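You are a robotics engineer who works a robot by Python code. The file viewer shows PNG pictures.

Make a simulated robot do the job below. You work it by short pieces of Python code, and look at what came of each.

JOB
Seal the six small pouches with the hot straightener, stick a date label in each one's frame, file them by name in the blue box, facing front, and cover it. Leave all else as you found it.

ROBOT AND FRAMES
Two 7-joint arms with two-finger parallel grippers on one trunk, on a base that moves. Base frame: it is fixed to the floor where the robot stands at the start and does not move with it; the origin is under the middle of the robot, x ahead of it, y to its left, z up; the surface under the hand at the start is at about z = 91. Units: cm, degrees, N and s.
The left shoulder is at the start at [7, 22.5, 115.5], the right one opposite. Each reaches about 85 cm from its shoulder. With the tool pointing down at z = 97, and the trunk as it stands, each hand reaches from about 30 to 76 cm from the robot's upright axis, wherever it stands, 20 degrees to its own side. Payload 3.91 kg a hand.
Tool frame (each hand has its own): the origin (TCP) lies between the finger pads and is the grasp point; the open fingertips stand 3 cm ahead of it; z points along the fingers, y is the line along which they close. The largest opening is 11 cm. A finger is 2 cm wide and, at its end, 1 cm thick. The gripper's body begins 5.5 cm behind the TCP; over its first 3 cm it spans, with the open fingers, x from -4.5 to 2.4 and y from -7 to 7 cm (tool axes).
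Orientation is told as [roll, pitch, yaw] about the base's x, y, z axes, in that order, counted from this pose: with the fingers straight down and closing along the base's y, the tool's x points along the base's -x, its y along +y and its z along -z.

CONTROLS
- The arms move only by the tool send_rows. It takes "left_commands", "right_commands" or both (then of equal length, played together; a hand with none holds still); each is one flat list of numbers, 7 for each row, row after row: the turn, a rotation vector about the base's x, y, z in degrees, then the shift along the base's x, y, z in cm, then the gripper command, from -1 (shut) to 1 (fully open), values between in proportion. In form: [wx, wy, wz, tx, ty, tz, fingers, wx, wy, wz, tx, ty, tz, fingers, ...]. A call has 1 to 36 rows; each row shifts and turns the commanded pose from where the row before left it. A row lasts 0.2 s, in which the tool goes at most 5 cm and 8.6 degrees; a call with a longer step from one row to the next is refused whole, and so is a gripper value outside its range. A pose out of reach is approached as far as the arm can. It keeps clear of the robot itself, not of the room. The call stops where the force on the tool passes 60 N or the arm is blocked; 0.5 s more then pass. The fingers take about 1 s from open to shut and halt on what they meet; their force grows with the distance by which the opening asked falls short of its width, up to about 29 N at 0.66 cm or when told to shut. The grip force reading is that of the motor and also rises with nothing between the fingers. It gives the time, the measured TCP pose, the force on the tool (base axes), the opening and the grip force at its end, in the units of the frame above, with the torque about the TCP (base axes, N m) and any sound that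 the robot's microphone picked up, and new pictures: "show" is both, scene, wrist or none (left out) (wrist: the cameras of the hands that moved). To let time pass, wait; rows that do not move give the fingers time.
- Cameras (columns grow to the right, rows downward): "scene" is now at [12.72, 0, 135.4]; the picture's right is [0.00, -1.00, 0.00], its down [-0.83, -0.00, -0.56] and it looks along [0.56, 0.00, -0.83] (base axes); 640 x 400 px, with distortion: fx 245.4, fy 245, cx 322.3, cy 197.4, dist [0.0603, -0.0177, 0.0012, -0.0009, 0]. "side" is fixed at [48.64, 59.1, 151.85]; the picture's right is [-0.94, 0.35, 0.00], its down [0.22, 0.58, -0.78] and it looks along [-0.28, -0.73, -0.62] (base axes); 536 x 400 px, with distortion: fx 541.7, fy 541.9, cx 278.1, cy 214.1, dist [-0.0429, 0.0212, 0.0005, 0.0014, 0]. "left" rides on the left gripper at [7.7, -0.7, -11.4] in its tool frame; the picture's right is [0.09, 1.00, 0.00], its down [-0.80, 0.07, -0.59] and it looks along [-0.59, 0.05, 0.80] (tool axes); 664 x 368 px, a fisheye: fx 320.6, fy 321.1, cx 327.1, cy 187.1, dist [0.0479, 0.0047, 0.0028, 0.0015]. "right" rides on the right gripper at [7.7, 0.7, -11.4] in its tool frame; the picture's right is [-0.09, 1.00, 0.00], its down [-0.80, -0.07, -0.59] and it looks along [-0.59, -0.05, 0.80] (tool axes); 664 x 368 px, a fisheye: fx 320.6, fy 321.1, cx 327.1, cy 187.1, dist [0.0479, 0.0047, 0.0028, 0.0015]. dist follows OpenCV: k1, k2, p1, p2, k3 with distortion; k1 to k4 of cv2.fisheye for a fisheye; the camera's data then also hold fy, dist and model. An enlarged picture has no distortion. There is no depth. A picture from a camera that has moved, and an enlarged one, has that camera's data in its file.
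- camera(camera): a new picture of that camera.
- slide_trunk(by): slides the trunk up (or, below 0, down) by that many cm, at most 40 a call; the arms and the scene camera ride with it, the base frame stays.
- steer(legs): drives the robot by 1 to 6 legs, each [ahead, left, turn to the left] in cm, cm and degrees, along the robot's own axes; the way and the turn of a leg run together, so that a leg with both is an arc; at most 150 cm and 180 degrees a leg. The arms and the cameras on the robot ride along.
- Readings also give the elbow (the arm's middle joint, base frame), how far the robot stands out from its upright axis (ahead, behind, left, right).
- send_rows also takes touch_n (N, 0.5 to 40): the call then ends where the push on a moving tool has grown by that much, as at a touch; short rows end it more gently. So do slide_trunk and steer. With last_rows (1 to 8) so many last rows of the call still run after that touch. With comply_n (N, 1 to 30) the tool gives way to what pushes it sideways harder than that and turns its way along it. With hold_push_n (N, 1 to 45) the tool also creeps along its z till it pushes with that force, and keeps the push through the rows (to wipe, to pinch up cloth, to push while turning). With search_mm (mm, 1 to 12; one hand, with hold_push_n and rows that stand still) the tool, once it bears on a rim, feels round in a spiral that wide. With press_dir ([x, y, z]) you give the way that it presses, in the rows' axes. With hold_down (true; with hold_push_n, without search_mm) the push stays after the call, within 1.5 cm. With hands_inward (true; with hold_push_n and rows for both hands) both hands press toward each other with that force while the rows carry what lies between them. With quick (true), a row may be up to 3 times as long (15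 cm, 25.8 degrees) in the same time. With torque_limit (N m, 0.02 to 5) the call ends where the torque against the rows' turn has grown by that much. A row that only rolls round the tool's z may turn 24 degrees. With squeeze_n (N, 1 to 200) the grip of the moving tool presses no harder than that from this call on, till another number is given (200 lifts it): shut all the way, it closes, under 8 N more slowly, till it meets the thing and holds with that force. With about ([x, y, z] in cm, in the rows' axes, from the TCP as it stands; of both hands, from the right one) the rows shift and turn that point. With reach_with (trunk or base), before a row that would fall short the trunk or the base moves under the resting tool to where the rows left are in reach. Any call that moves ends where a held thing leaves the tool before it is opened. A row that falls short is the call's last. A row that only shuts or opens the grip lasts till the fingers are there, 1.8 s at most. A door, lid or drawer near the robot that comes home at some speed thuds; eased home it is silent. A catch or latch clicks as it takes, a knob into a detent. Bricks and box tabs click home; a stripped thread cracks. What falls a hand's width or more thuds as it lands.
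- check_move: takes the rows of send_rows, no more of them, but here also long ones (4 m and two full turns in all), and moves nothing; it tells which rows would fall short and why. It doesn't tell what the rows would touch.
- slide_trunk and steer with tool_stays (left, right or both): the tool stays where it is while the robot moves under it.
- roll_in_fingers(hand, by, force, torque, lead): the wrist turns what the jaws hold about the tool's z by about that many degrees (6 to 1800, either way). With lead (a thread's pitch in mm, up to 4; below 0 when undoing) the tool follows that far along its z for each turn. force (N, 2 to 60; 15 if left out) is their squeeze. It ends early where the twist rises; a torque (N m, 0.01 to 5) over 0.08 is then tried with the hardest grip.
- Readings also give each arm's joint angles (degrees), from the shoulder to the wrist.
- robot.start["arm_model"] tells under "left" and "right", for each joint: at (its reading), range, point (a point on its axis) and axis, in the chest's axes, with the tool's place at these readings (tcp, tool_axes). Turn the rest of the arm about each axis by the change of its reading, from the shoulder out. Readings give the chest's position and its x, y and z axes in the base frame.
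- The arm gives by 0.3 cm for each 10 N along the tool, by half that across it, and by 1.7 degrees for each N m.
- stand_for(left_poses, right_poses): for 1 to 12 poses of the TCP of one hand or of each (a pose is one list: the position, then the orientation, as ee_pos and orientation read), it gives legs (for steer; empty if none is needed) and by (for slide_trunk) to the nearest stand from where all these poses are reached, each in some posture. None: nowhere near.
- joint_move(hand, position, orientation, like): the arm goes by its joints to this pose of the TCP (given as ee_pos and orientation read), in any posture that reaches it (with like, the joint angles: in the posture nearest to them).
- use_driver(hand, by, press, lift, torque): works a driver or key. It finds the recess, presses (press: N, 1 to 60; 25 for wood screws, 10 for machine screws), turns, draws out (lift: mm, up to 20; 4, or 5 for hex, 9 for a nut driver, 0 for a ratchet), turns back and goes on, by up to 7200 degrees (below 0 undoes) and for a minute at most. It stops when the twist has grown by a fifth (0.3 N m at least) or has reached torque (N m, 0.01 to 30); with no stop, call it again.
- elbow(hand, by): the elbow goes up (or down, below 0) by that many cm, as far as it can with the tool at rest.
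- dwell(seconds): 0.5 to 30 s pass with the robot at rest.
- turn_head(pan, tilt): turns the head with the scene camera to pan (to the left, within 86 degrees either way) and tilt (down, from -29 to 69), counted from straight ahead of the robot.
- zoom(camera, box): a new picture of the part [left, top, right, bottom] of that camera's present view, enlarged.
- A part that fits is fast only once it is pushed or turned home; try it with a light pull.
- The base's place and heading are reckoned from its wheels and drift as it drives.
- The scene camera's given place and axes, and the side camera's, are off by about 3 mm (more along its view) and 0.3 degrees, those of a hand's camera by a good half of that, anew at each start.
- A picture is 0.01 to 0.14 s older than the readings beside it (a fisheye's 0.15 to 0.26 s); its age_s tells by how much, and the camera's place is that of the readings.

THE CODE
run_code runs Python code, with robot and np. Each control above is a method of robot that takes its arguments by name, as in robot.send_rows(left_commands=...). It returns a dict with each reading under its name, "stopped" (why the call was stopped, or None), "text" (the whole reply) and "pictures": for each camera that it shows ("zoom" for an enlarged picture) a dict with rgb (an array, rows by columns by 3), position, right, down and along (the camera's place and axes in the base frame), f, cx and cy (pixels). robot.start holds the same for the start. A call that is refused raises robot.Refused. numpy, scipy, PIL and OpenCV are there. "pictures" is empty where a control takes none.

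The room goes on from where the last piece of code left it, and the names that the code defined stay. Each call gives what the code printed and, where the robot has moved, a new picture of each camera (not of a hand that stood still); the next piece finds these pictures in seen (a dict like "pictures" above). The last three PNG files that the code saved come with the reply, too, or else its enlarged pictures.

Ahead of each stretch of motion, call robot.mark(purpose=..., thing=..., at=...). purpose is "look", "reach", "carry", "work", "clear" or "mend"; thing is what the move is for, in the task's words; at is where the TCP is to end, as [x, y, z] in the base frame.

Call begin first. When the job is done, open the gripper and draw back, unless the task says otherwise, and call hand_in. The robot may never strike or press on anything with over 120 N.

Request:
begin()

```text
The code runs in /workdir/runs/start0.
time: 0.0
left_ee_pos: [54.26, 20.98, 116.25]
left_orientation: [-0.1, -0.1, 0.0]
left_ft_force: [-0.1, -0.1, -0.4]
left_moment: [0.02, 0.01, 0.02]
left_grip_width: 11.01
left_gripper_force: 0.0
left_joint angles: [146.2, 14.7, -142.0, 72.5, -83.8, 59.1, 124.9]
left_elbow: [24.62, 29.0, 138.97]
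right_ee_pos: [47.99, -15.52, 111.65]
right_orientation: [0.0, 0.2, 0.0]
right_ft_force: [-0.7, 0.6, 0.2]
right_moment: [0.0, -0.01, 0.0]
right_grip_width: 11.0
right_gripper_force: 0.1
right_joint angles: [142.8, 26.6, -121.9, 94.7, -83.8, 45.0, 147.1]
right_elbow: [24.4, -34.29, 136.64]
trunk travel left (down, up): [-65.0, 29.0]
robot x, y, heading: [0.21, 0.25, -0.0]
stands out: [59.4, 26.5, 36.7, 42.2]
chest position: [0.56, -0.03, 115.53]
chest axes: [[1.0, 0.0, -0.0043], [0.0, 1.0, 0.0], [0.0043, 0.0, 1.0]]
head pan, tilt: [0.1, 55.7]
at 0 s; pictures: scene, right, left, side
```

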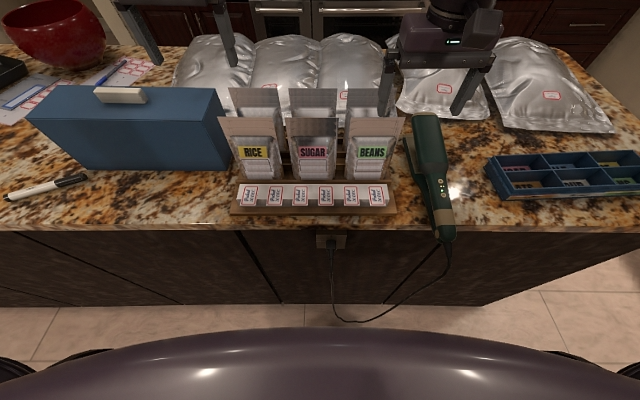

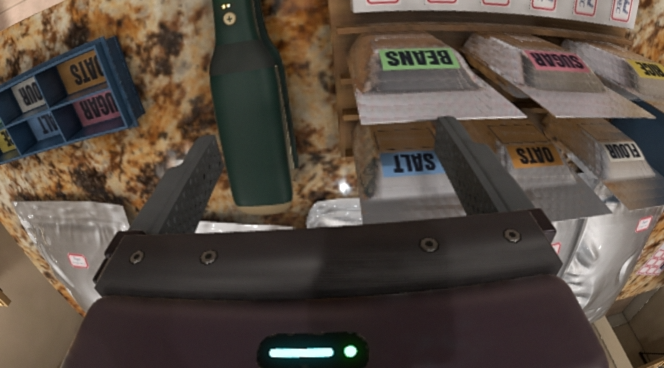

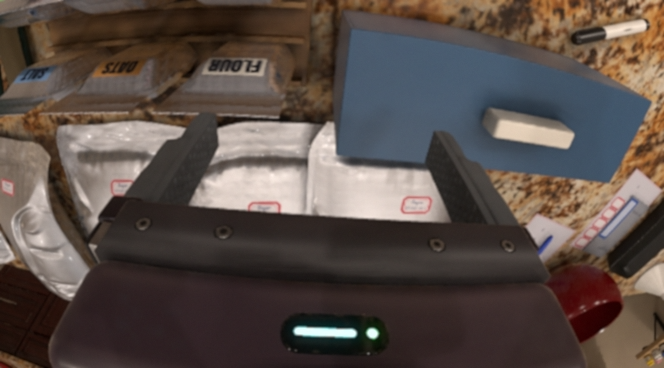

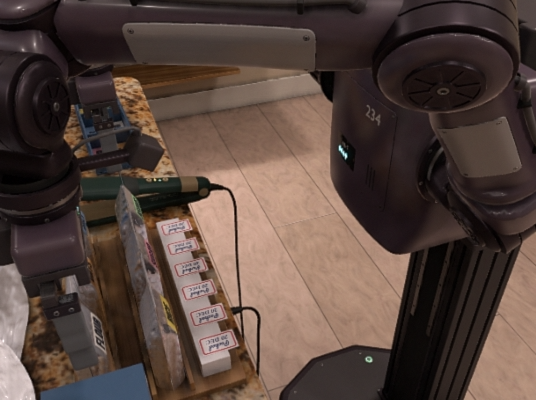

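```python
from PIL import Image
import cv2, json
def save(p,name,s=1):
    im=Image.fromarray(np.asarray(p['rgb']).astype('uint8'))
    if s!=1: im=im.resize((int(im.width*s),int(im.height*s)),Image.LANCZOS)
    im.save(name)
def Z(cam,box,name=None):
    r=robot.zoom(camera=cam,box=box)
    p=r['pictures']['zoom']
    if name: save(p,name)
    return p
print(robot.start.keys())
print({k:(v if k!='rgb' else v.shape) for k,v in robot.start['pictures']['scene'].items()})
z1=Z('scene',[205,80,415,225],'a.png')
z2=Z('scene',[470,125,640,225],'b.png')
z3=Z('scene',[370,100,500,260],'c.png')
print({k:(v if k!='rgb' else v.shape) for k,v in z1.items()})
print(robot.start['arm_model'])
```

```text
dict_keys(['stopped', 'text', 'time', 'left_ee_pos', 'left_orientation', 'left_ft_force', 'left_moment', 'left_grip_width', 'left_gripper_force', 'left_joint angles', 'left_elbow', 'right_ee_pos', 'right_orientation', 'right_ft_force', 'right_moment', 'right_grip_width', 'right_gripper_force', 'right_joint angles', 'right_elbow', 'trunk travel left (down, up)', 'robot x, y, heading', 'stands out', 'chest position', 'chest axes', 'head pan, tilt', 'pictures', 'arm_model'])
{'position': array([ 12.72,   0.  , 135.4 ]), 'right': array([ 0.0018, -1.    ,  0.    ]), 'down': array([-0.8281, -0.0014, -0.5606]), 'along': array([ 0.5606,  0.001 , -0.8281]), 'f': 245.4, 'cx': 322.3, 'cy': 197.4, 'fy': 245.0, 'dist': array([ 0.0603, -0.0177,  0.0012, -0.0009,  0.    ]), 'model': 'radial', 'age_s': 0.084, 'rgb': (400, 640, 3)}
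{'position': array([ 12.72,   0.  , 135.4 ]), 'right': array([ 0.0018, -1.    ,  0.    ]), 'down': array([-0.8281, -0.0014, -0.5606]), 'along': array([ 0.5606,  0.001 , -0.8281]), 'f': 676.8, 'cx': 352.5, 'cy': 320.5, 'age_s': 0.084, 'rgb': (397, 640, 3)}
{'left': {'at': [146.19, 14.65, -141.97, 72.5, -83.76, 59.14, 124.89], 'range': [[-66.0, 170.0], [-23.0, 147.0], [-147.0, 147.0], [2.0, 144.0], [-84.0, 84.0], [-115.0, 115.0], [-172.0, 172.0]], 'point': [[6.51, 15.5, 0.05], [6.51, 22.5, 0.05], [11.32, 24.78, 7.3], [24.04, 28.9, 23.62], [49.38, 15.71, 23.95], [53.09, 20.99, 20.13], [53.14, 20.99, 14.63]], 'axis': [[0.0, -1.0, 0.0], [-0.8333, 0.0, 0.5529], [-0.5349, -0.253, -0.8062], [0.4032, 0.7621, -0.5066], [-0.2868, -0.4205, -0.8608], [-0.8201, 0.5722, -0.0064], [-0.0078, -0.0001, 1.0]], 'slides': [False, False, False, False, False, False, False], 'tcp': [53.24, 20.99, 1.13], 'tool_axes': [[-1.0, 0.0003, -0.0078], [0.0003, 1.0, 0.0001], [0.0078, 0.0001, -1.0]]}, 'right': {'at': [142.78, 26.59, -121.92, 94.73, -83.76, 44.96, 147.14], 'range': [[-66.0, 170.0], [-23.0, 147.0], [-147.0, 147.0], [2.0, 144.0], [-84.0, 84.0], [-115.0, 115.0], [-172.0, 172.0]], 'point': [[6.51, -15.5, 0.05], [6.51, -22.5, 0.05], [11.35, -26.53, 6.48], [23.94, -34.41, 21.45], [42.35, -12.56, 20.79], [46.83, -15.44, 15.51], [46.87, -15.44, 10.01]], 'axis': [[0.0, -1.0, 0.0], [0.7989, 0.0, -0.6014], [0.5378, -0.4475, 0.7145], [-0.5359, 0.4728, 0.6995], [0.5896, -0.3835, 0.7108], [0.5425, 0.84, 0.0031], [0.0067, -0.0006, -1.0]], 'slides': [False, False, False, False, False, False, False], 'tcp': [46.96, -15.45, -3.49], 'tool_axes': [[-1.0, 0.0, -0.0067], [0.0, 1.0, -0.0006], [0.0067, -0.0006, -1.0]]}}
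at 0 s; pictures: a.png, b.png, c.png
```

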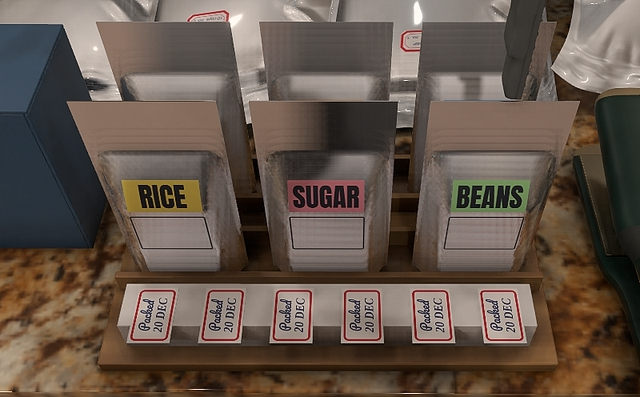

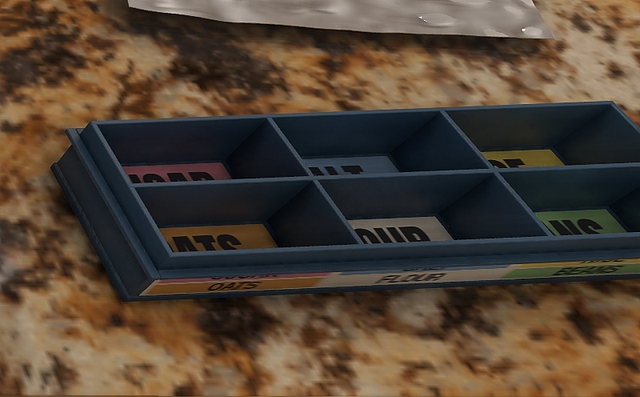

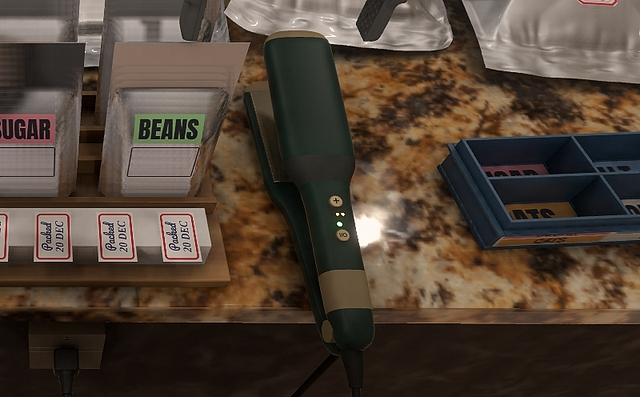

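```python
z4=Z('scene',[420,165,465,215],'a.png')
z5=Z('side',[60,150,260,300],'b.png')
z6=Z('side',[100,200,280,400],'c.png')
```

```text
at 0 s; pictures: a.png, b.png, c.png
```

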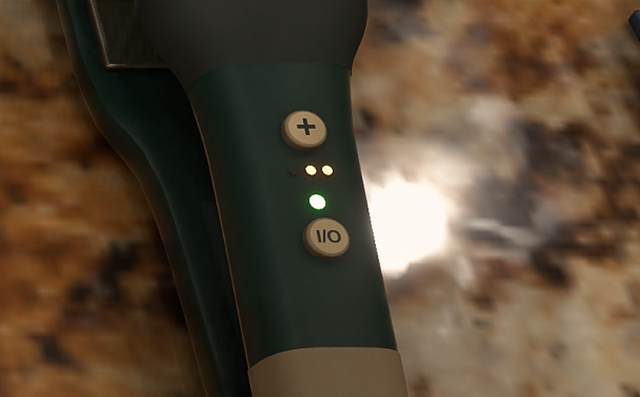

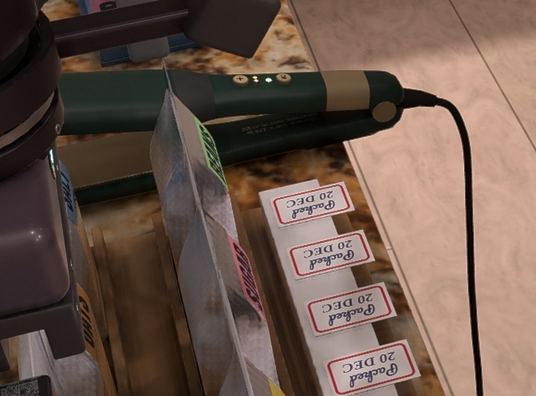

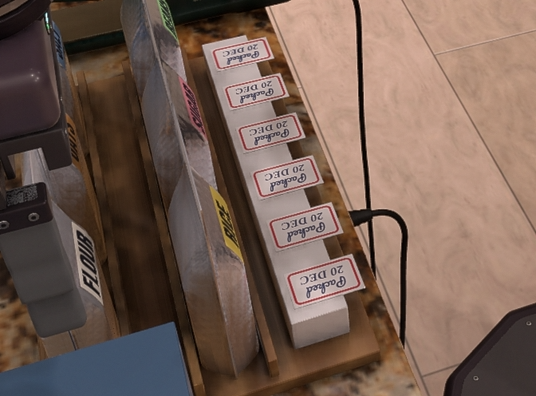

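```python
z7=Z('right',[150,0,400,230],'a.png')
z8=Z('right',[0,20,200,200],'b.png')
z9=Z('scene',[0,50,250,210],'c.png')
```

```text
at 0 s; pictures: a.png, b.png, c.png
```

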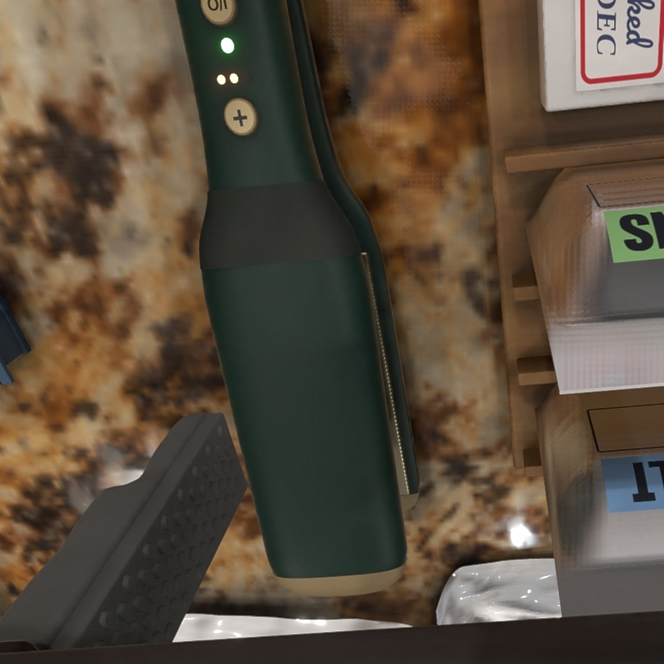

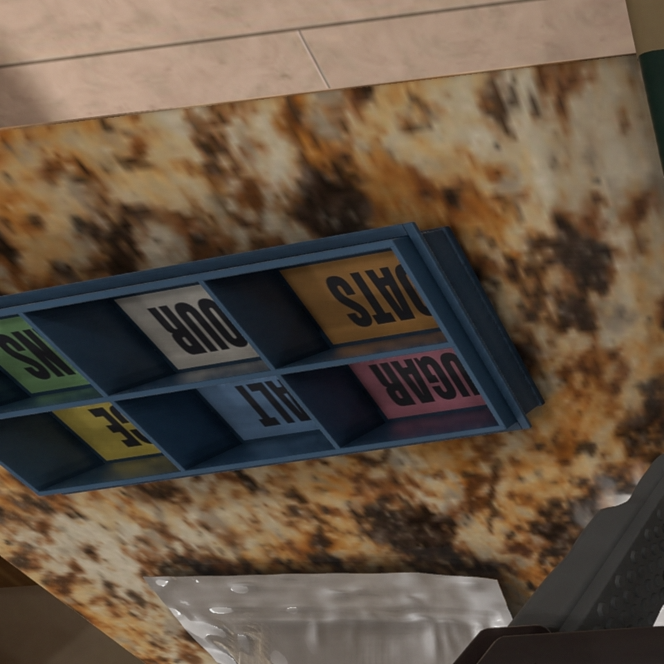

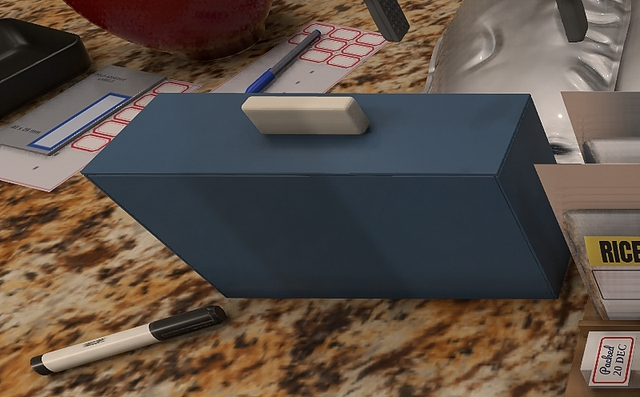

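```python
z=Z('side',[130,175,220,225],'a.png')
im=Image.open('a.png').rotate(180).resize((1072,int(1072*z['rgb'].shape[0]/z['rgb'].shape[1])),Image.LANCZOS)
a=np.asarray(im).astype(float); a=(np.clip(a/120,0,1)**0.7*255).astype('uint8'); Image.fromarray(a).save('a.png')
z=Z('side',[60,70,200,180],'b.png')
z=Z('scene',[300,175,400,220],'c.png')
```

```text
at 0 s; pictures: a.png, b.png, c.png
```

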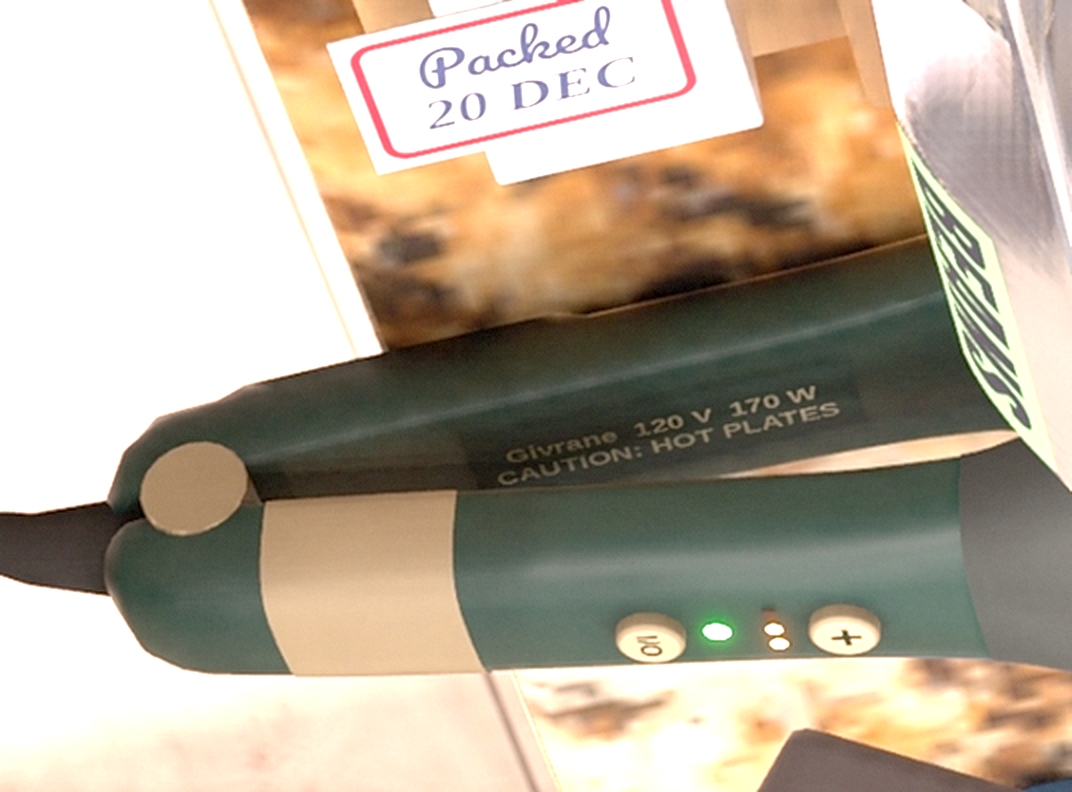

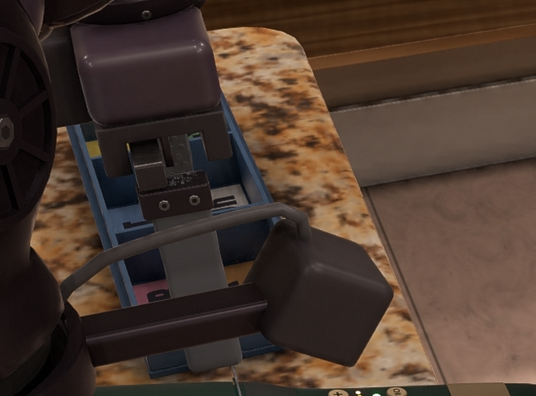

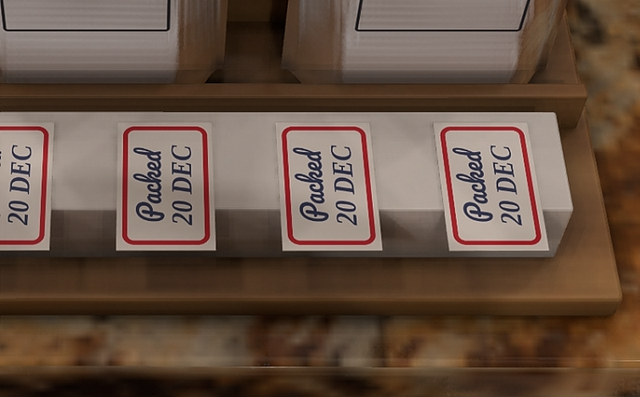

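```python
from scipy.spatial.transform import Rotation as Rot
np.set_printoptions(precision=2,suppress=True,linewidth=160)
def ray(p,u,v):
    f=p['f']; fy=p.get('fy',f)
    K=np.array([[f,0,p['cx']],[0,fy,p['cy']],[0,0,1.]])
    pt=np.array([[[u,v]]],float)
    if 'dist' in p:
        if p['model']=='radial': x,y=cv2.undistortPoints(pt,K,np.array(p['dist'],float))[0,0]
        else: x,y=cv2.fisheye.undistortPoints(pt,K,np.array(p['dist'],float))[0,0]
    else: x,y=(u-p['cx'])/f,(v-p['cy'])/fy
    d=x*np.array(p['right'])+y*np.array(p['down'])+np.array(p['along'])
    return np.array(p['position'],float),d/np.linalg.norm(d)
def proj(p,P):
    P=np.atleast_2d(np.array(P,float))-p['position']
    c=np.stack([P@p['right'],P@p['down'],P@p['along']],1)
    f=p['f']; fy=p.get('fy',f)
    K=np.array([[f,0,p['cx']],[0,fy,p['cy']],[0,0,1.]])
    if 'dist' in p:
        if p['model']=='radial': o=cv2.projectPoints(c[:,None],np.zeros(3),np.zeros(3),K,np.array(p['dist'],float))[0][:,0]
        else: o=cv2.fisheye.projectPoints(c[:,None].copy(),np.zeros(3),np.zeros(3),K,np.array(p['dist'],float))[0][:,0]
    else: o=np.stack([c[:,0]/c[:,2]*f+p['cx'],c[:,1]/c[:,2]*fy+p['cy']],1)
    return o
def onz(p,u,v,z):
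    o,d=ray(p,u,v); return o+d*(z-o[2])/d[2]
def onplane(p,u,v,P0,n):
    o,d=ray(p,u,v); n=np.array(n,float); return o+d*((np.array(P0)-o)@n)/(d@n)
def tri(*obs):
    A=np.zeros((3,3));b=np.zeros(3);R=[]
    for p,u,v in obs:
        o,d=ray(p,u,v);M=np.eye(3)-np.outer(d,d);A+=M;b+=M@o;R.append((o,M))
    X=np.linalg.solve(A,b)
    return X,np.array([np.linalg.norm(M@(X-o)) for o,M in R])
S0=robot.start['pictures']
print('plus',tri((z4,305,128),(z5,240,79),(z7,240,117)))
print('IO',tri((z4,326,237),(z5,283,77),(z7,218,4)))
print('green',tri((z4,317,202),(z5,268,79),(z7,227,45)))
# labels: rightmost label corners
zl=Z('scene',[300,175,400,220])
print('lab6 near-right',tri((zl,548,250),(z5,345,181)))
print('lab6 near-left',tri((zl,448,250),(z5,355,209)))
print('lab6 far-left',tri((zl,434,122),(z5,279,226)))
print('lab6 far-right',tri((zl,528,122),(z5,270,197)))
print('lab1 near-left',tri((z1,126,343),(z6,364,288)))
print('lab1 near-right',tri((z1,169,343),(z6,353,252)))
print('lab1 far-left',tri((z1,141,288),(z6,293,307)))
print('lab1 far-right',tri((z1,182,288),(z6,283,271)))
print('bar near-left top',tri((z1,118,325),(z6,292,322)))
print('bar near-right top',tri((zl,572,209),(z5,317,179)))
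print('bar far-right top',tri((zl,555,112),(z5,259,193)))
print('beans top right',tri((z1,579,101),(z5,164,58),(z7,560,392)))
print('rack front left top', tri((z1,98,364),(z6,380,349)))
```

```text
plus (array([ 42.38, -22.79,  96.89]), array([0.33, 0.24, 0.19]))
IO (array([ 39.5 , -22.75,  96.37]), array([0.3 , 0.24, 0.21]))
green (array([ 40.51, -22.78,  96.41]), array([0.3 , 0.22, 0.21]))
lab6 near-right (array([ 38.07, -12.09,  94.79]), array([0.25, 0.25]))
lab6 near-left (array([38.11, -9.09, 94.79]), array([0.21, 0.21]))
lab6 far-left (array([42.88, -9.13, 94.86]), array([0.24, 0.24]))
lab6 far-right (array([ 42.86, -12.12,  94.86]), array([0.25, 0.25]))
lab1 near-left (array([38.11, 16.14, 94.84]), array([0.13, 0.13]))
lab1 near-right (array([37.97, 13.07, 94.98]), array([0.18, 0.18]))
lab1 far-left (array([42.89, 15.94, 94.87]), array([0.17, 0.17]))
lab1 far-right (array([42.82, 12.88, 94.92]), array([0.21, 0.21]))
bar near-left top (array([42.  , 17.05, 93.39]), array([1.27, 1.27]))
bar near-right top (array([ 39.67, -13.1 ,  94.65]), array([0.24, 0.24]))
bar far-right top (array([ 43.42, -13.1 ,  94.61]), array([0.28, 0.28]))
beans top right (array([ 47.75, -13.56, 106.77]), array([1.29, 1.35, 0.12]))
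rack front left top (array([38.06, 19.02, 91.95]), array([0.14, 0.14]))
at 0 s; pictures: 014_zoom.png
```

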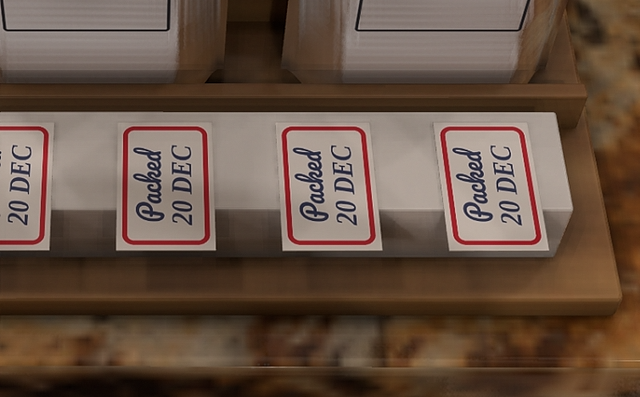

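```python
def bright(p,name,g=0.6,s=1.5,mx=255):
    a=np.asarray(p['rgb']).astype(float); a=(np.clip(a/mx,0,1)**g*255).astype('uint8')
    im=Image.fromarray(a)
    if s!=1: im=im.resize((int(im.width*s),int(im.height*s)),Image.LANCZOS)
    im.save(name)
zA=Z('scene',[375,105,475,185]); bright(zA,'a.png',s=2)
zB=Z('scene',[400,180,480,260]); bright(zB,'b.png',s=2)
zC=Z('side',[70,160,170,240]); bright(zC,'c.png',s=2)
for z in (zA,zB,zC): print(z['rgb'].shape)
```

```text
(397, 640, 3)
(397, 640, 3)
(396, 536, 3)
at 0 s; pictures: a.png, b.png, c.png
```

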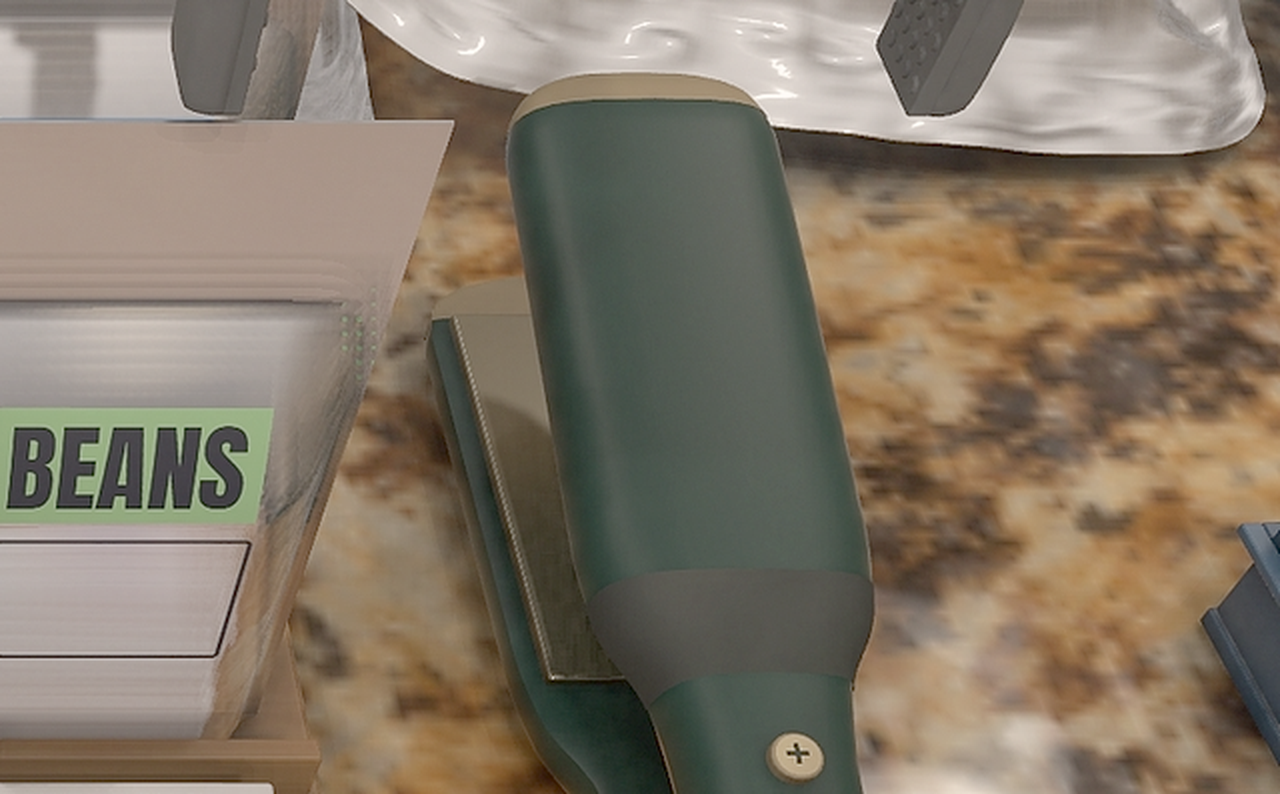

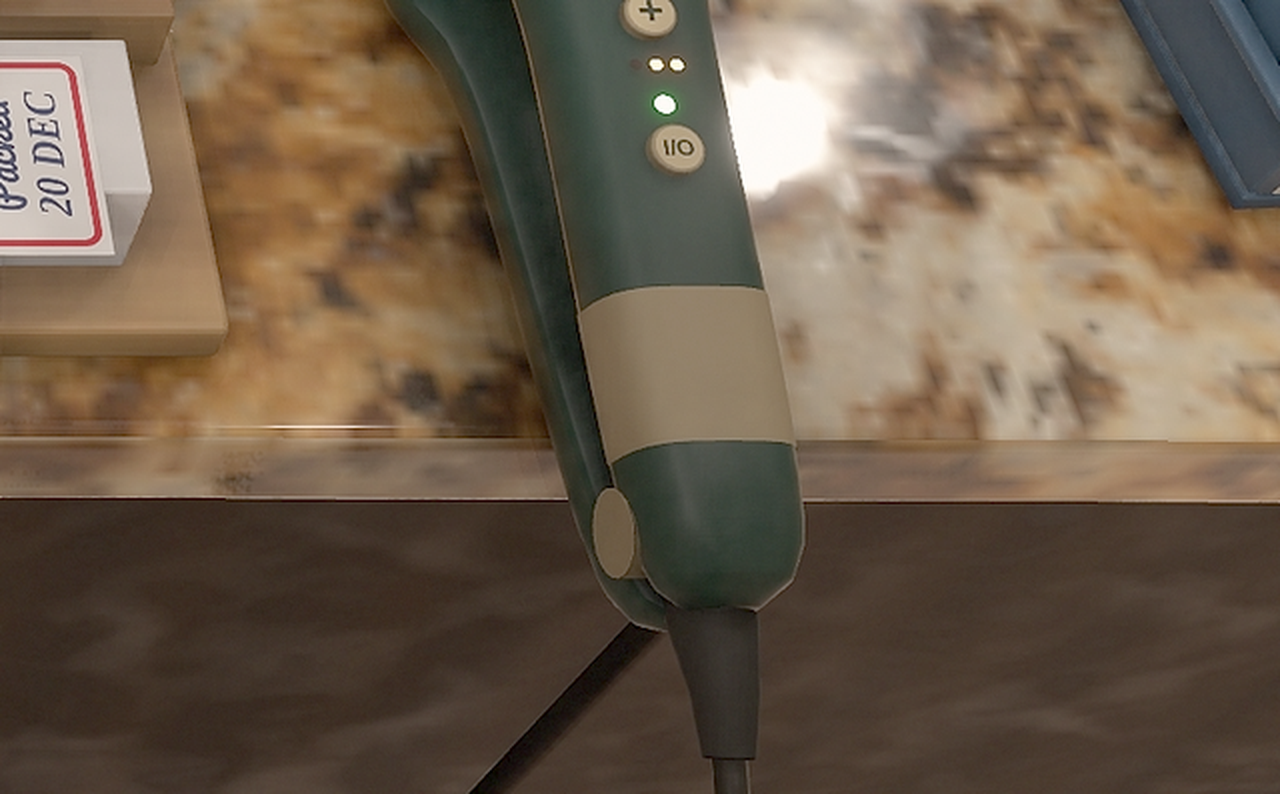

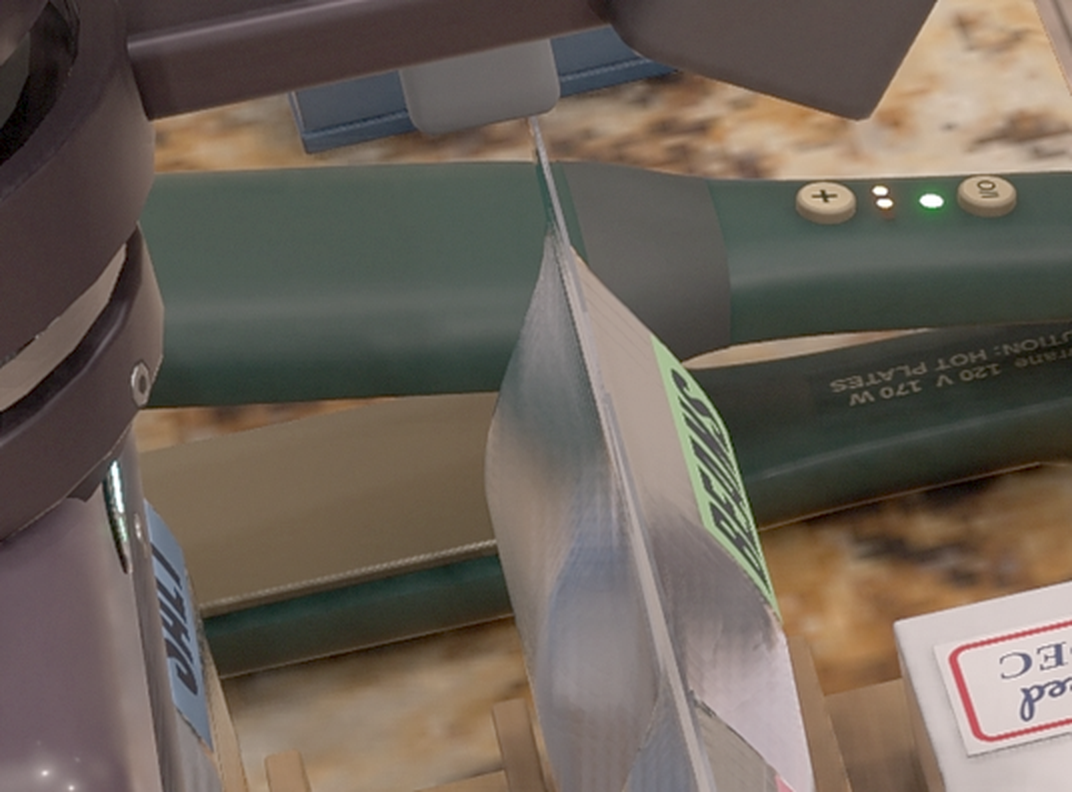

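```python
print('plate near-left',tri((zA,550/2,680/2),(z7,365,254)))
print('plate far-left',tri((zA,453/2,318/2),(z7,409,493)))
print('hinge cap left',tri((zB,613/2,532/2),(z5,385,111)))
print('beans top right',tri((zA,453/2,122/2),(zC,533/2,118/2)))
print('beans top right',tri((zA,453/2,122/2),(z7,560,392)))
print('beans tag TR',tri((zA,273/2,408/2),(zC,651/2,336/2)))
print('beans tag TR',tri((zA,273/2,408/2),(z7,614,262)))
print('beans tag BR',tri((zA,262/2,523/2),(z7,604,211)))
print('counter edge',onz(zB,400/2,437/2,91),onz(zB,1200/2,441/2,91))
print('upper tip band left',tri((zA,510/2,128/2),(z7,405,565)))
print('upper tip band right',tri((zA,770/2,115/2),(z7,271,575)))
print('box inner top near-left',tri((z2,163,253),(z8,392,247)))
print('box inner top far-left',tri((z2,99,125),(z8,499,426)))
print('box div1 near',tri((z2,361,244),(z8,203,283)))
print('box div1 far',tri((z2,272,118),(z8,335,449)))
print('box div2 near',tri((z2,552,235),(z8,20,316)))
print('box div2 far',tri((z2,442,111),(z8,183,470)))
print('box far right',tri((z2,613,103),(z8,42,493)))
print('bags',onz(S0['scene'],500,128,91),onz(S0['scene'],612,133,91),onz(S0['scene'],400,114,91),onz(S0['scene'],485,120,91))
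print('rice top left',tri((z1,67,101),(z6,190,200)))
```

```text
plate near-left (array([ 47.56, -20.25,  93.37]), array([0.07, 0.07]))
plate far-left (array([ 58.84, -20.13,  93.68]), array([0.07, 0.07]))
hinge cap left (array([ 33.19, -21.43,  92.64]), array([0.23, 0.23]))
beans top right (array([ 47.77, -13.68, 106.69]), array([1.3, 1.3]))
beans top right (array([ 46.86, -13.72, 108.83]), array([0.04, 0.04]))
beans tag TR (array([ 46.39, -11.89, 102.35]), array([0.29, 0.29]))
beans tag TR (array([ 45.86, -11.76, 103.24]), array([0.04, 0.04]))
beans tag BR (array([ 44.98, -11.82, 101.17]), array([0.11, 0.11]))
counter edge [ 36.31 -18.66  91.  ] [ 36.25 -34.94  91.  ]
upper tip band left (array([ 58.77, -19.8 ,  99.42]), array([0.08, 0.08]))
upper tip band right (array([ 58.32, -25.34, 100.08]), array([0.06, 0.06]))
box inner top near-left (array([ 41.95, -37.37,  95.42]), array([0.08, 0.08]))
box inner top far-left (array([ 50.72, -37.4 ,  95.25]), array([0.12, 0.12]))
box div1 near (array([ 42.6 , -47.56,  95.23]), array([0.07, 0.07]))
box div1 far (array([ 51.25, -47.23,  95.27]), array([0.05, 0.05]))
box div2 near (array([ 43.19, -57.6 ,  95.24]), array([0.03, 0.03]))
box div2 far (array([ 51.73, -56.85,  95.33]), array([0.05, 0.05]))
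box far right (array([ 52.57, -67.13,  95.07]), array([0.09, 0.09]))
bags [ 64.89 -46.46  91.  ] [ 62.65 -72.96  91.  ] [ 71.1  -21.68  91.  ] [ 68.15 -43.81  91.  ]
rice top left (array([ 47.55,  17.65, 108.4 ]), array([0.16, 0.16]))
at 0 s; pictures: none, as the robot has not moved
```

```python
zR=Z('right',[325,0,535,225]); bright(zR,'a.png',s=1.5,g=0.7)
zL=Z('left',[130,0,350,135]); bright(zL,'b.png',s=1.5,g=0.7)
zS=Z('scene',[280,82,410,192]); bright(zS,'c.png',s=2,g=0.7)
for z in (zR,zL,zS): print(z['rgb'].shape)
```

```text
(664, 664, 3)
(664, 664, 3)
(397, 640, 3)
at 0 s; pictures: a.png, b.png, c.png
```

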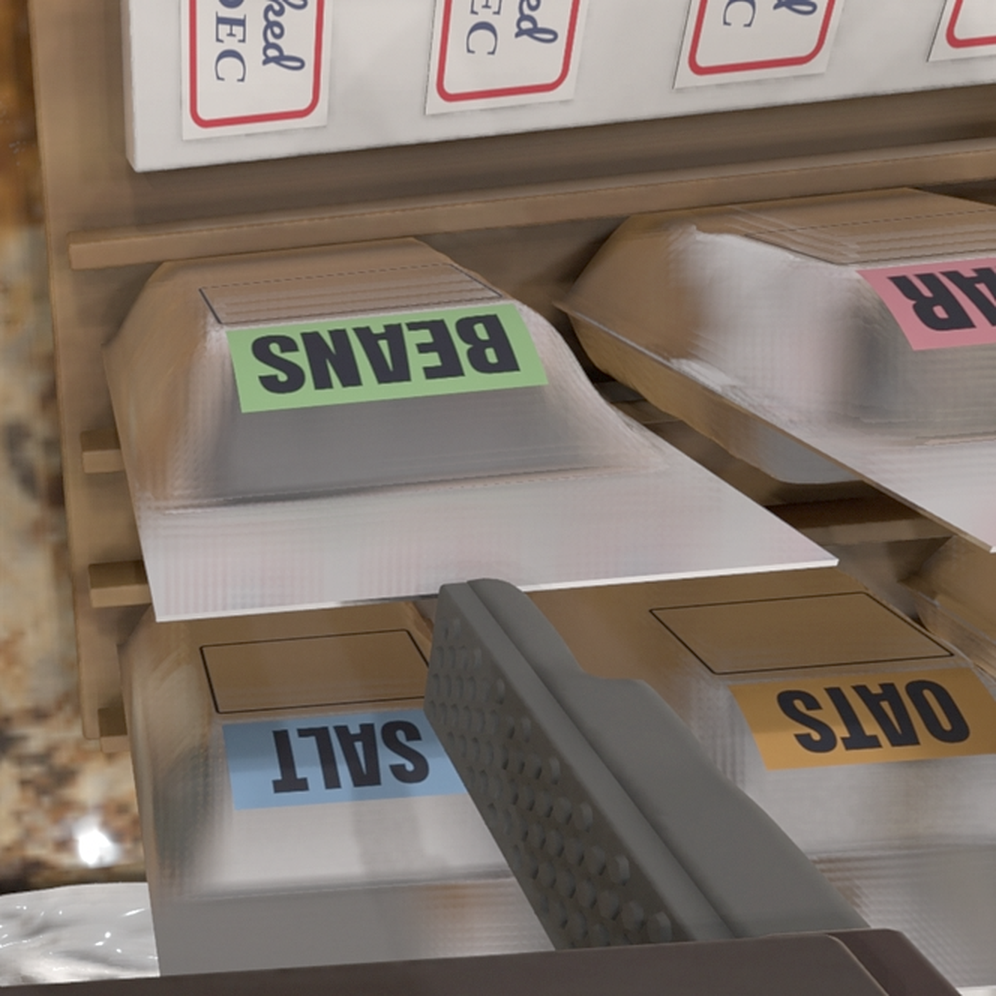

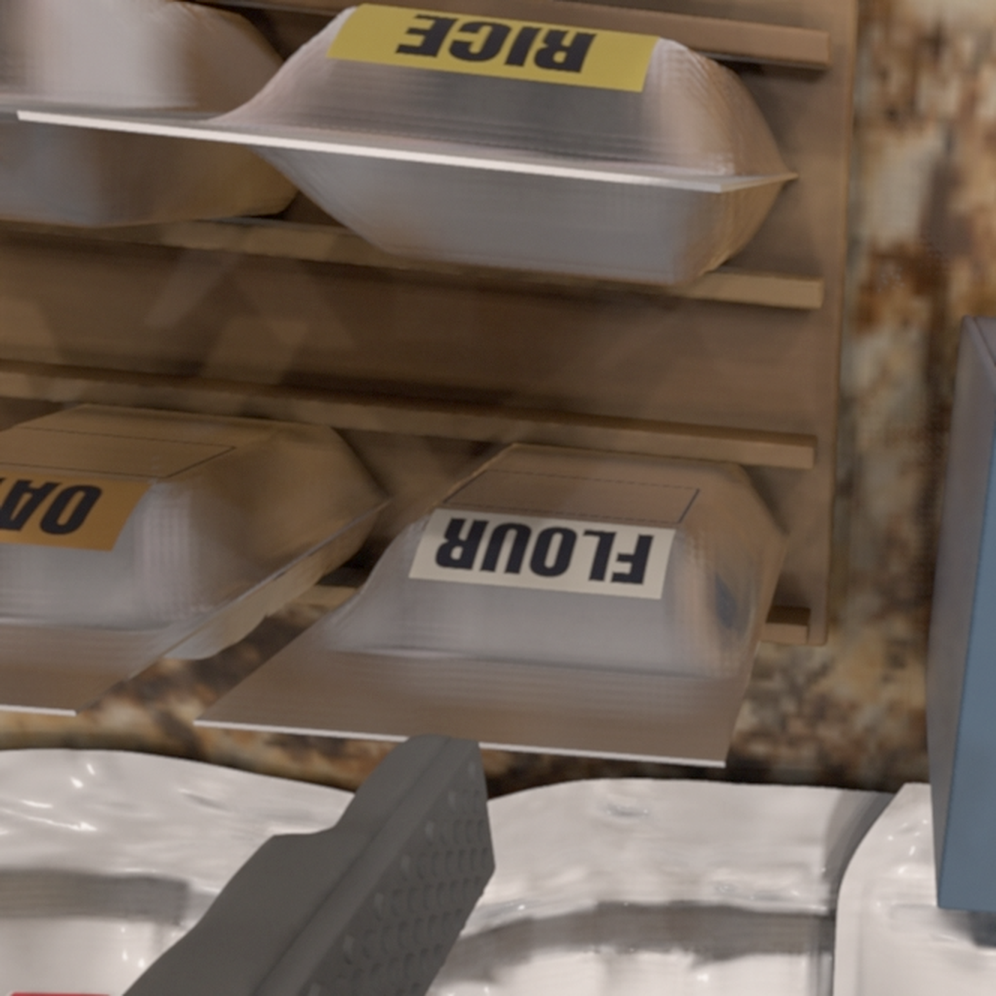

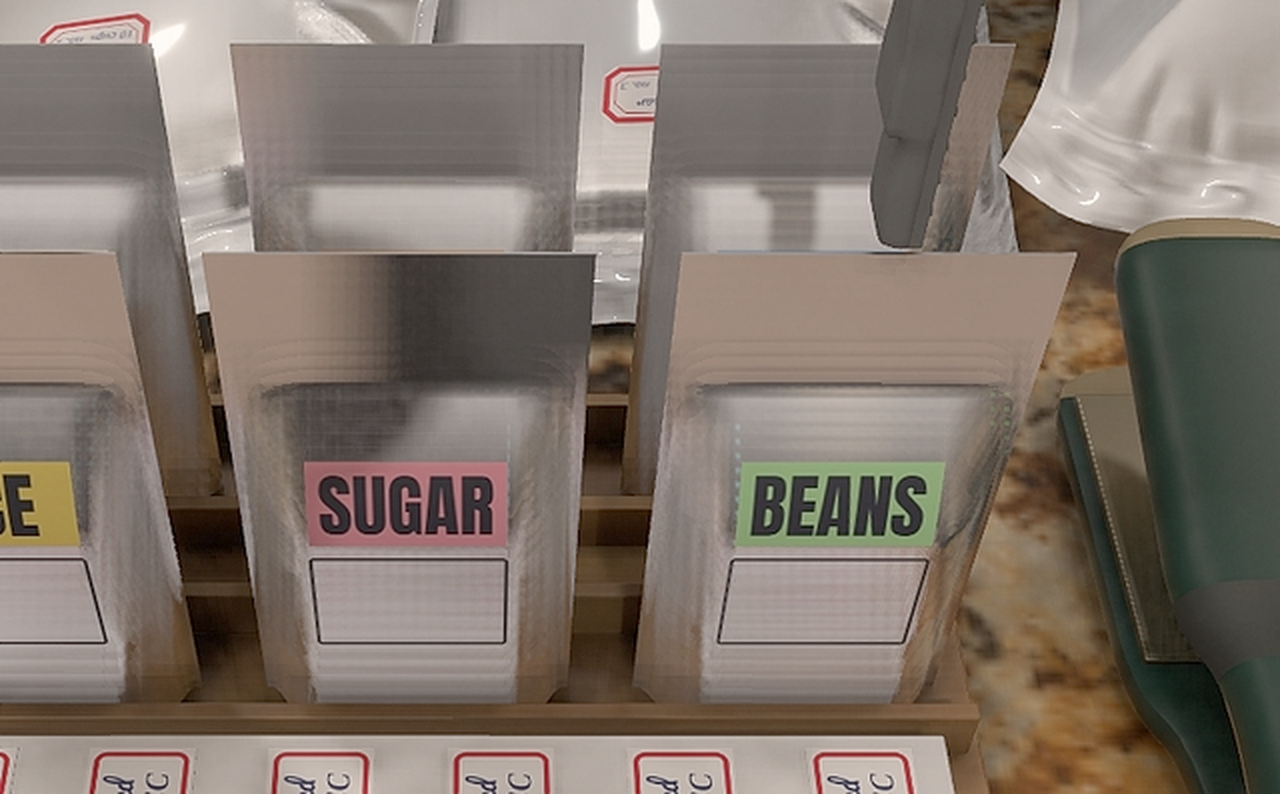

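```python
k=1.5
def T(n,*o):
    X,e=tri(*o); print(n,X,e); return X
T('beans TR',(zS,1076/2,254/2),(zR,158/k,620/k))
T('beans TL',(zS,682/2,254/2),(zR,836/k,562/k))
T('sugar TR',(zS,595/2,254/2),(zR,992/k,548/k))
T('beans frame TR',(zS,928/2,560/2),(zR,222/k,323/k))
T('beans frame TL',(zS,733/2,560/2),(zR,503/k,298/k))
T('beans frame BR',(zS,905/2,643/2),(zR,200/k,289/k))
T('beans frame BL',(zS,718/2,643/2),(zR,448/k,264/k))
T('beans tag TR',(zS,945/2,463/2),(zR,241/k,412/k))
T('beans tag TL',(zS,741/2,463/2),(zR,548/k,384/k))
T('beans tag BR',(zS,936/2,547/2),(zR,228/k,331/k))
T('beans flapbottom R',(zS,1018/2,386/2),(zR,137/k,507/k))
T('rail front top right',(zS,979/2,717/2),(zR,69/k,235/k))
T('bar far right',(zS,946/2,738/2),(zR,135/k,171/k))
T('lab6 far right',(zS,915/2,748/2),(zR,184/k,140/k))
T('lab6 far left',(zS,808/2,748/2),(zR,326/k,125/k))
T('lab5 far left',(zS,628/2,748/2),(zR,573/k,100/k))
T('lab4 far left',(zS,448/2,748/2),(zR,826/k,73/k))
T('rice TL',(z1,67,101),(zL,720/k,186/k))
T('rice TR',(z1,216,101),(zL,19/k,116/k))
T('flour TL',(z1,97,22),(zL,724/k,764/k))
T('flour TR',(z1,231,22),(zL,196/k,722/k))
T('oats TL',(z1,260,22),(zL,75/k,712/k))
T('rice tag TL',(z1,122,180),(zL,642/k,92/k))
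for n,(u,v) in dict(sugTL=(204,254),oatsTL=(231,44),oatsTR=(584,44),saltTL=(661,44),saltTR=(1015,44)).items(): print(n,onz(zS,u/2,v/2,108.8))
for n,(u,v) in dict(r1a=(826,31),r1b=(826,62),r2a=(822,281),r2b=(822,307),r3a=(812,441),r3b=(812,467),r4a=(808,626),r4b=(808,642)).items(): print(n,onz(zL,u/k,v/k,94.0))
```

```text
beans TR [ 46.89 -13.71 108.8 ] [0.06 0.06]
beans TL [ 46.92  -4.69 108.72] [0. 0.]
sugar TR [ 46.92  -2.69 108.7 ] [0.02 0.02]
beans frame TR [ 45.03 -11.77 100.54] [0.05 0.05]
beans frame TL [ 45.06  -6.67 100.5 ] [0.05 0.05]
beans frame BR [ 45.05 -11.81  97.17] [0.09 0.09]
beans frame BL [45.07 -6.66 97.11] [0.03 0.03]
beans tag TR [ 45.89 -11.78 103.18] [0.04 0.04]
beans tag TL [ 45.9   -6.64 103.15] [0.02 0.02]
beans tag BR [ 45.   -11.8  101.12] [0.12 0.12]
beans flapbottom R [ 46.93 -13.56 104.67] [0.11 0.11]
rail front top right [ 44.2  -14.36  94.84] [0. 0.]
bar far right [ 42.98 -12.99  95.54] [0.1 0.1]
lab6 far right [ 42.48 -12.    95.75] [0.12 0.12]
lab6 far left [42.49 -9.08 95.71] [0.08 0.08]
lab5 far left [42.51 -4.11 95.67] [0.07 0.07]
lab4 far left [42.51  0.87 95.64] [0.04 0.04]
rice TL [ 47.22  17.86 108.37] [0.21 0.21]
rice TR [ 47.28   8.67 108.25] [0.23 0.23]
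flour TL [ 55.63  17.84 108.29] [0.25 0.25]
flour TR [ 55.73   8.62 108.16] [0.27 0.27]
oats TL [ 55.7    6.6  108.18] [0.26 0.26]
rice tag TL [ 46.2   15.87 102.71] [0.21 0.21]
sugTL [ 46.8    6.33 108.8 ]
oatsTL [ 55.13   6.36 108.8 ]
oatsTR [ 55.14  -2.69 108.8 ]
saltTL [ 55.15  -4.66 108.8 ]
saltTR [ 55.16 -13.74 108.8 ]
r1a [44.49 18.6  94.  ]
r1b [45.02 18.62 94.  ]
r2a [49.15 18.72 94.  ]
r2b [49.69 18.74 94.  ]
r3a [52.72 18.62 94.  ]
r3b [53.34 18.64 94.  ]
r4a [57.54 18.69 94.  ]
r4b [58.   18.71 94.  ]
at 0 s; pictures: none, as the robot has not moved
```

```python
from scipy.optimize import least_squares
for z in (z1,z2,z3,z4,z9,zl,zA,zB,zS): z['cam']='scene'
for z in (z5,z6,zC): z['cam']='side'
for z in (z7,z8,zR): z['cam']='right'
zL['cam']='left'
for c in S0: S0[c]['cam']=c
OBS={
'plus':[(z4,305,128),(zC,825/2,198/2),(z7,240,117)],
'green':[(z4,317,202),(zC,931/2,201/2),(z7,227,45)],
'l6nr':[(zl,548,250),(z5,345,181)],
'l6nl':[(zl,448,250),(z5,355,209)],
'l6fl':[(zl,434,122),(z5,279,226),(zR,326/k,125/k)],
'l6fr':[(zl,528,122),(z5,270,197),(zR,184/k,140/k)],
'l1nl':[(z1,126,343),(z6,364,288)],
'l1nr':[(z1,169,343),(z6,353,252)],
'l1fl':[(z1,141,288),(z6,293,307)],
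'l1fr':[(z1,182,288),(z6,283,271)],
'barfr':[(zl,555,112),(z5,259,193),(zR,135/k,171/k)],
'barnr':[(zl,572,209),(z5,317,179)],
'beansTR':[(zS,1076/2,254/2),(zR,158/k,620/k)],
'beansTL':[(zS,682/2,254/2),(zR,836/k,562/k)],
'sugarTR':[(zS,595/2,254/2),(zR,992/k,548/k)],
'bfTR':[(zS,928/2,560/2),(zR,222/k,323/k)],
'bfTL':[(zS,733/2,560/2),(zR,503/k,298/k)],
'bfBR':[(zS,905/2,643/2),(zR,200/k,289/k)],
'bfBL':[(zS,718/2,643/2),(zR,448/k,264/k)],
'btTR':[(zS,945/2,463/2),(zR,241/k,412/k),(zC,651/2,336/2)],
'btTL':[(zS,741/2,463/2),(zR,548/k,384/k)],
'riceTL':[(z1,67,101),(zL,720/k,186/k)],
'riceTR':[(z1,216,101),(zL,19/k,116/k)],
'flourTL':[(z1,97,22),(zL,724/k,764/k)],
'flourTR':[(z1,231,22),(zL,196/k,722/k)],
'oatsTL':[(z1,260,22),(zL,75/k,712/k)],
'plNL':[(zA,550/2,680/2),(z7,365,254)],
'plFL':[(zA,453/2,318/2),(z7,409,493)],
'hinge':[(zB,613/2,532/2),(z5,385,111)],
'bxNL':[(z2,163,253),(z8,392,247)],
'bxFL':[(z2,99,125),(z8,499,426)],
'bx1N':[(z2,361,244),(z8,203,283)],
'bx1F':[(z2,272,118),(z8,335,449)],
'bx2N':[(z2,552,235),(z8,20,316)],
'bx2F':[(z2,442,111),(z8,183,470)],
'bxFR':[(z2,613,103),(z8,42,493)],
}
CAMS=['scene','side','left','right']
OFF={c:np.zeros(6) for c in CAMS}
def cor(p,off=None):
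    o=(OFF if off is None else off)[p['cam']]
    M=np.stack([p['right'],p['down'],p['along']],1)
    M2=M@Rot.from_rotvec(np.radians(o[3:])).as_matrix()
    q=dict(p); q['position']=np.array(p['position'])+M@o[:3]; q['right'],q['down'],q['along']=M2[:,0],M2[:,1],M2[:,2]
    return q
def tric(*obs,off=None): return tri(*[(cor(p,off),u,v) for p,u,v in obs])
SAMEZ=[['beansTR','beansTL','sugarTR','riceTL','riceTR','flourTL','flourTR','oatsTL'],['l6nr','l6nl','l6fl','l6fr','l1nl','l1nr','l1fl','l1fr'],['bxNL','bxFL','bx1N','bx1F','bx2N','bx2F','bxFR'],['barfr','barnr']]
KNOWN=[]
def BA():
    def res(x):
        off={c:x[6*i:6*i+6] for i,c in enumerate(CAMS)}
        r=[]
        for c in CAMS:
            s=1 if c in('scene','side') else 0.55
            r+=list(off[c]/(np.array([.25,.25,.4,.25,.25,.25])*s))
        P={}
        for n,ob in OBS.items():
            ob2=[(cor(p,off),u,v) for p,u,v in ob]
            X,_=tri(*ob2); P[n]=X
            for p,u,v in ob2:
                o,d=ray(p,u,v); r+=list(np.cross(X-o,d)/0.04)
        for g in SAMEZ:
            z=np.array([P[n][2] for n in g]); r+=list((z-z.mean())/0.08)
        for p,u,v,X,s in KNOWN:
            o,d=ray(cor(p,off),u,v); r+=list(np.cross(np.array(X)-o,d)/s)
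        return np.array(r)
    s=least_squares(res,np.concatenate([OFF[c] for c in CAMS]),loss='soft_l1',max_nfev=15)
    for i,c in enumerate(CAMS): OFF[c]=s.x[6*i:6*i+6]; print(c,OFF[c])
    for n,ob in OBS.items(): print(n,*tric(*ob))
BA()
zf=Z('scene',[370,60,500,130]); zf['cam']='scene'; bright(zf,'a.png',s=2)
zg=Z('scene',[130,25,260,85]); zg['cam']='scene'; bright(zg,'b.png',s=2)
```

```text
scene [-0.2   0.12  0.14 -0.07 -0.1  -0.07]
side [ 0.09 -0.18 -0.13  0.09 -0.01  0.02]
left [-0.09  0.07 -0.09 -0.03 -0.06  0.  ]
right [ 0.03 -0.04  0.26  0.02  0.07  0.04]
plus [ 42.3  -22.52  97.15] [0.   0.02 0.02]
green [ 40.45 -22.53  96.62] [0.   0.02 0.02]
l6nr [ 37.86 -11.79  95.19] [0.02 0.02]
l6nl [37.89 -8.82 95.18] [0.02 0.02]
l6fl [42.66 -8.88 95.19] [0.02 0.02 0.02]
l6fr [ 42.65 -11.82  95.22] [0.02 0.02 0.04]
l1nl [37.88 16.16 95.08] [0.04 0.04]
l1nr [37.74 13.12 95.24] [0.01 0.01]
l1fl [42.65 15.98 95.1 ] [0.01 0.01]
l1fr [42.58 12.94 95.16] [0.02 0.02]
barfr [ 43.19 -12.81  94.97] [0.03 0.03 0.01]
barnr [ 39.45 -12.79  95.04] [0. 0.]
beansTR [ 47.2  -13.6  108.27] [0.01 0.01]
beansTL [ 47.18  -4.45 108.24] [0.01 0.01]
sugarTR [ 47.17  -2.43 108.24] [0.02 0.02]
bfTR [ 45.25 -11.63  99.98] [0. 0.]
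bfTL [45.28 -6.46 99.95] [0.01 0.01]
bfBR [ 45.27 -11.66  96.59] [0.03 0.03]
bfBL [45.28 -6.45 96.52] [0. 0.]
btTR [ 46.15 -11.64 102.6 ] [0.02 0.01 0.01]
btTL [ 46.14  -6.43 102.61] [0.01 0.01]
riceTL [ 47.14  17.92 108.27] [0. 0.]
riceTR [ 47.17   8.74 108.27] [0.01 0.01]
flourTL [ 55.57  17.91 108.21] [0. 0.]
flourTR [ 55.57   8.72 108.21] [0.02 0.02]
oatsTL [ 55.54   6.72 108.25] [0. 0.]
plNL [ 47.8  -20.19  92.76] [0. 0.]
plFL [ 59.36 -20.11  92.88] [0.01 0.01]
hinge [ 33.02 -20.99  93.14] [0. 0.]
bxNL [ 42.09 -37.31  95.02] [0.16 0.16]
bxFL [ 50.89 -37.33  94.85] [0.03 0.03]
bx1N [ 42.73 -47.46  94.89] [0.01 0.01]
bx1F [ 51.36 -47.07  94.97] [0.02 0.02]
bx2N [ 43.31 -57.45  94.94] [0.02 0.02]
bx2F [ 51.81 -56.62  95.08] [0.01 0.01]
bxFR [ 52.64 -66.82  94.84] [0.04 0.04]
at 0 s; pictures: a.png, b.png
```

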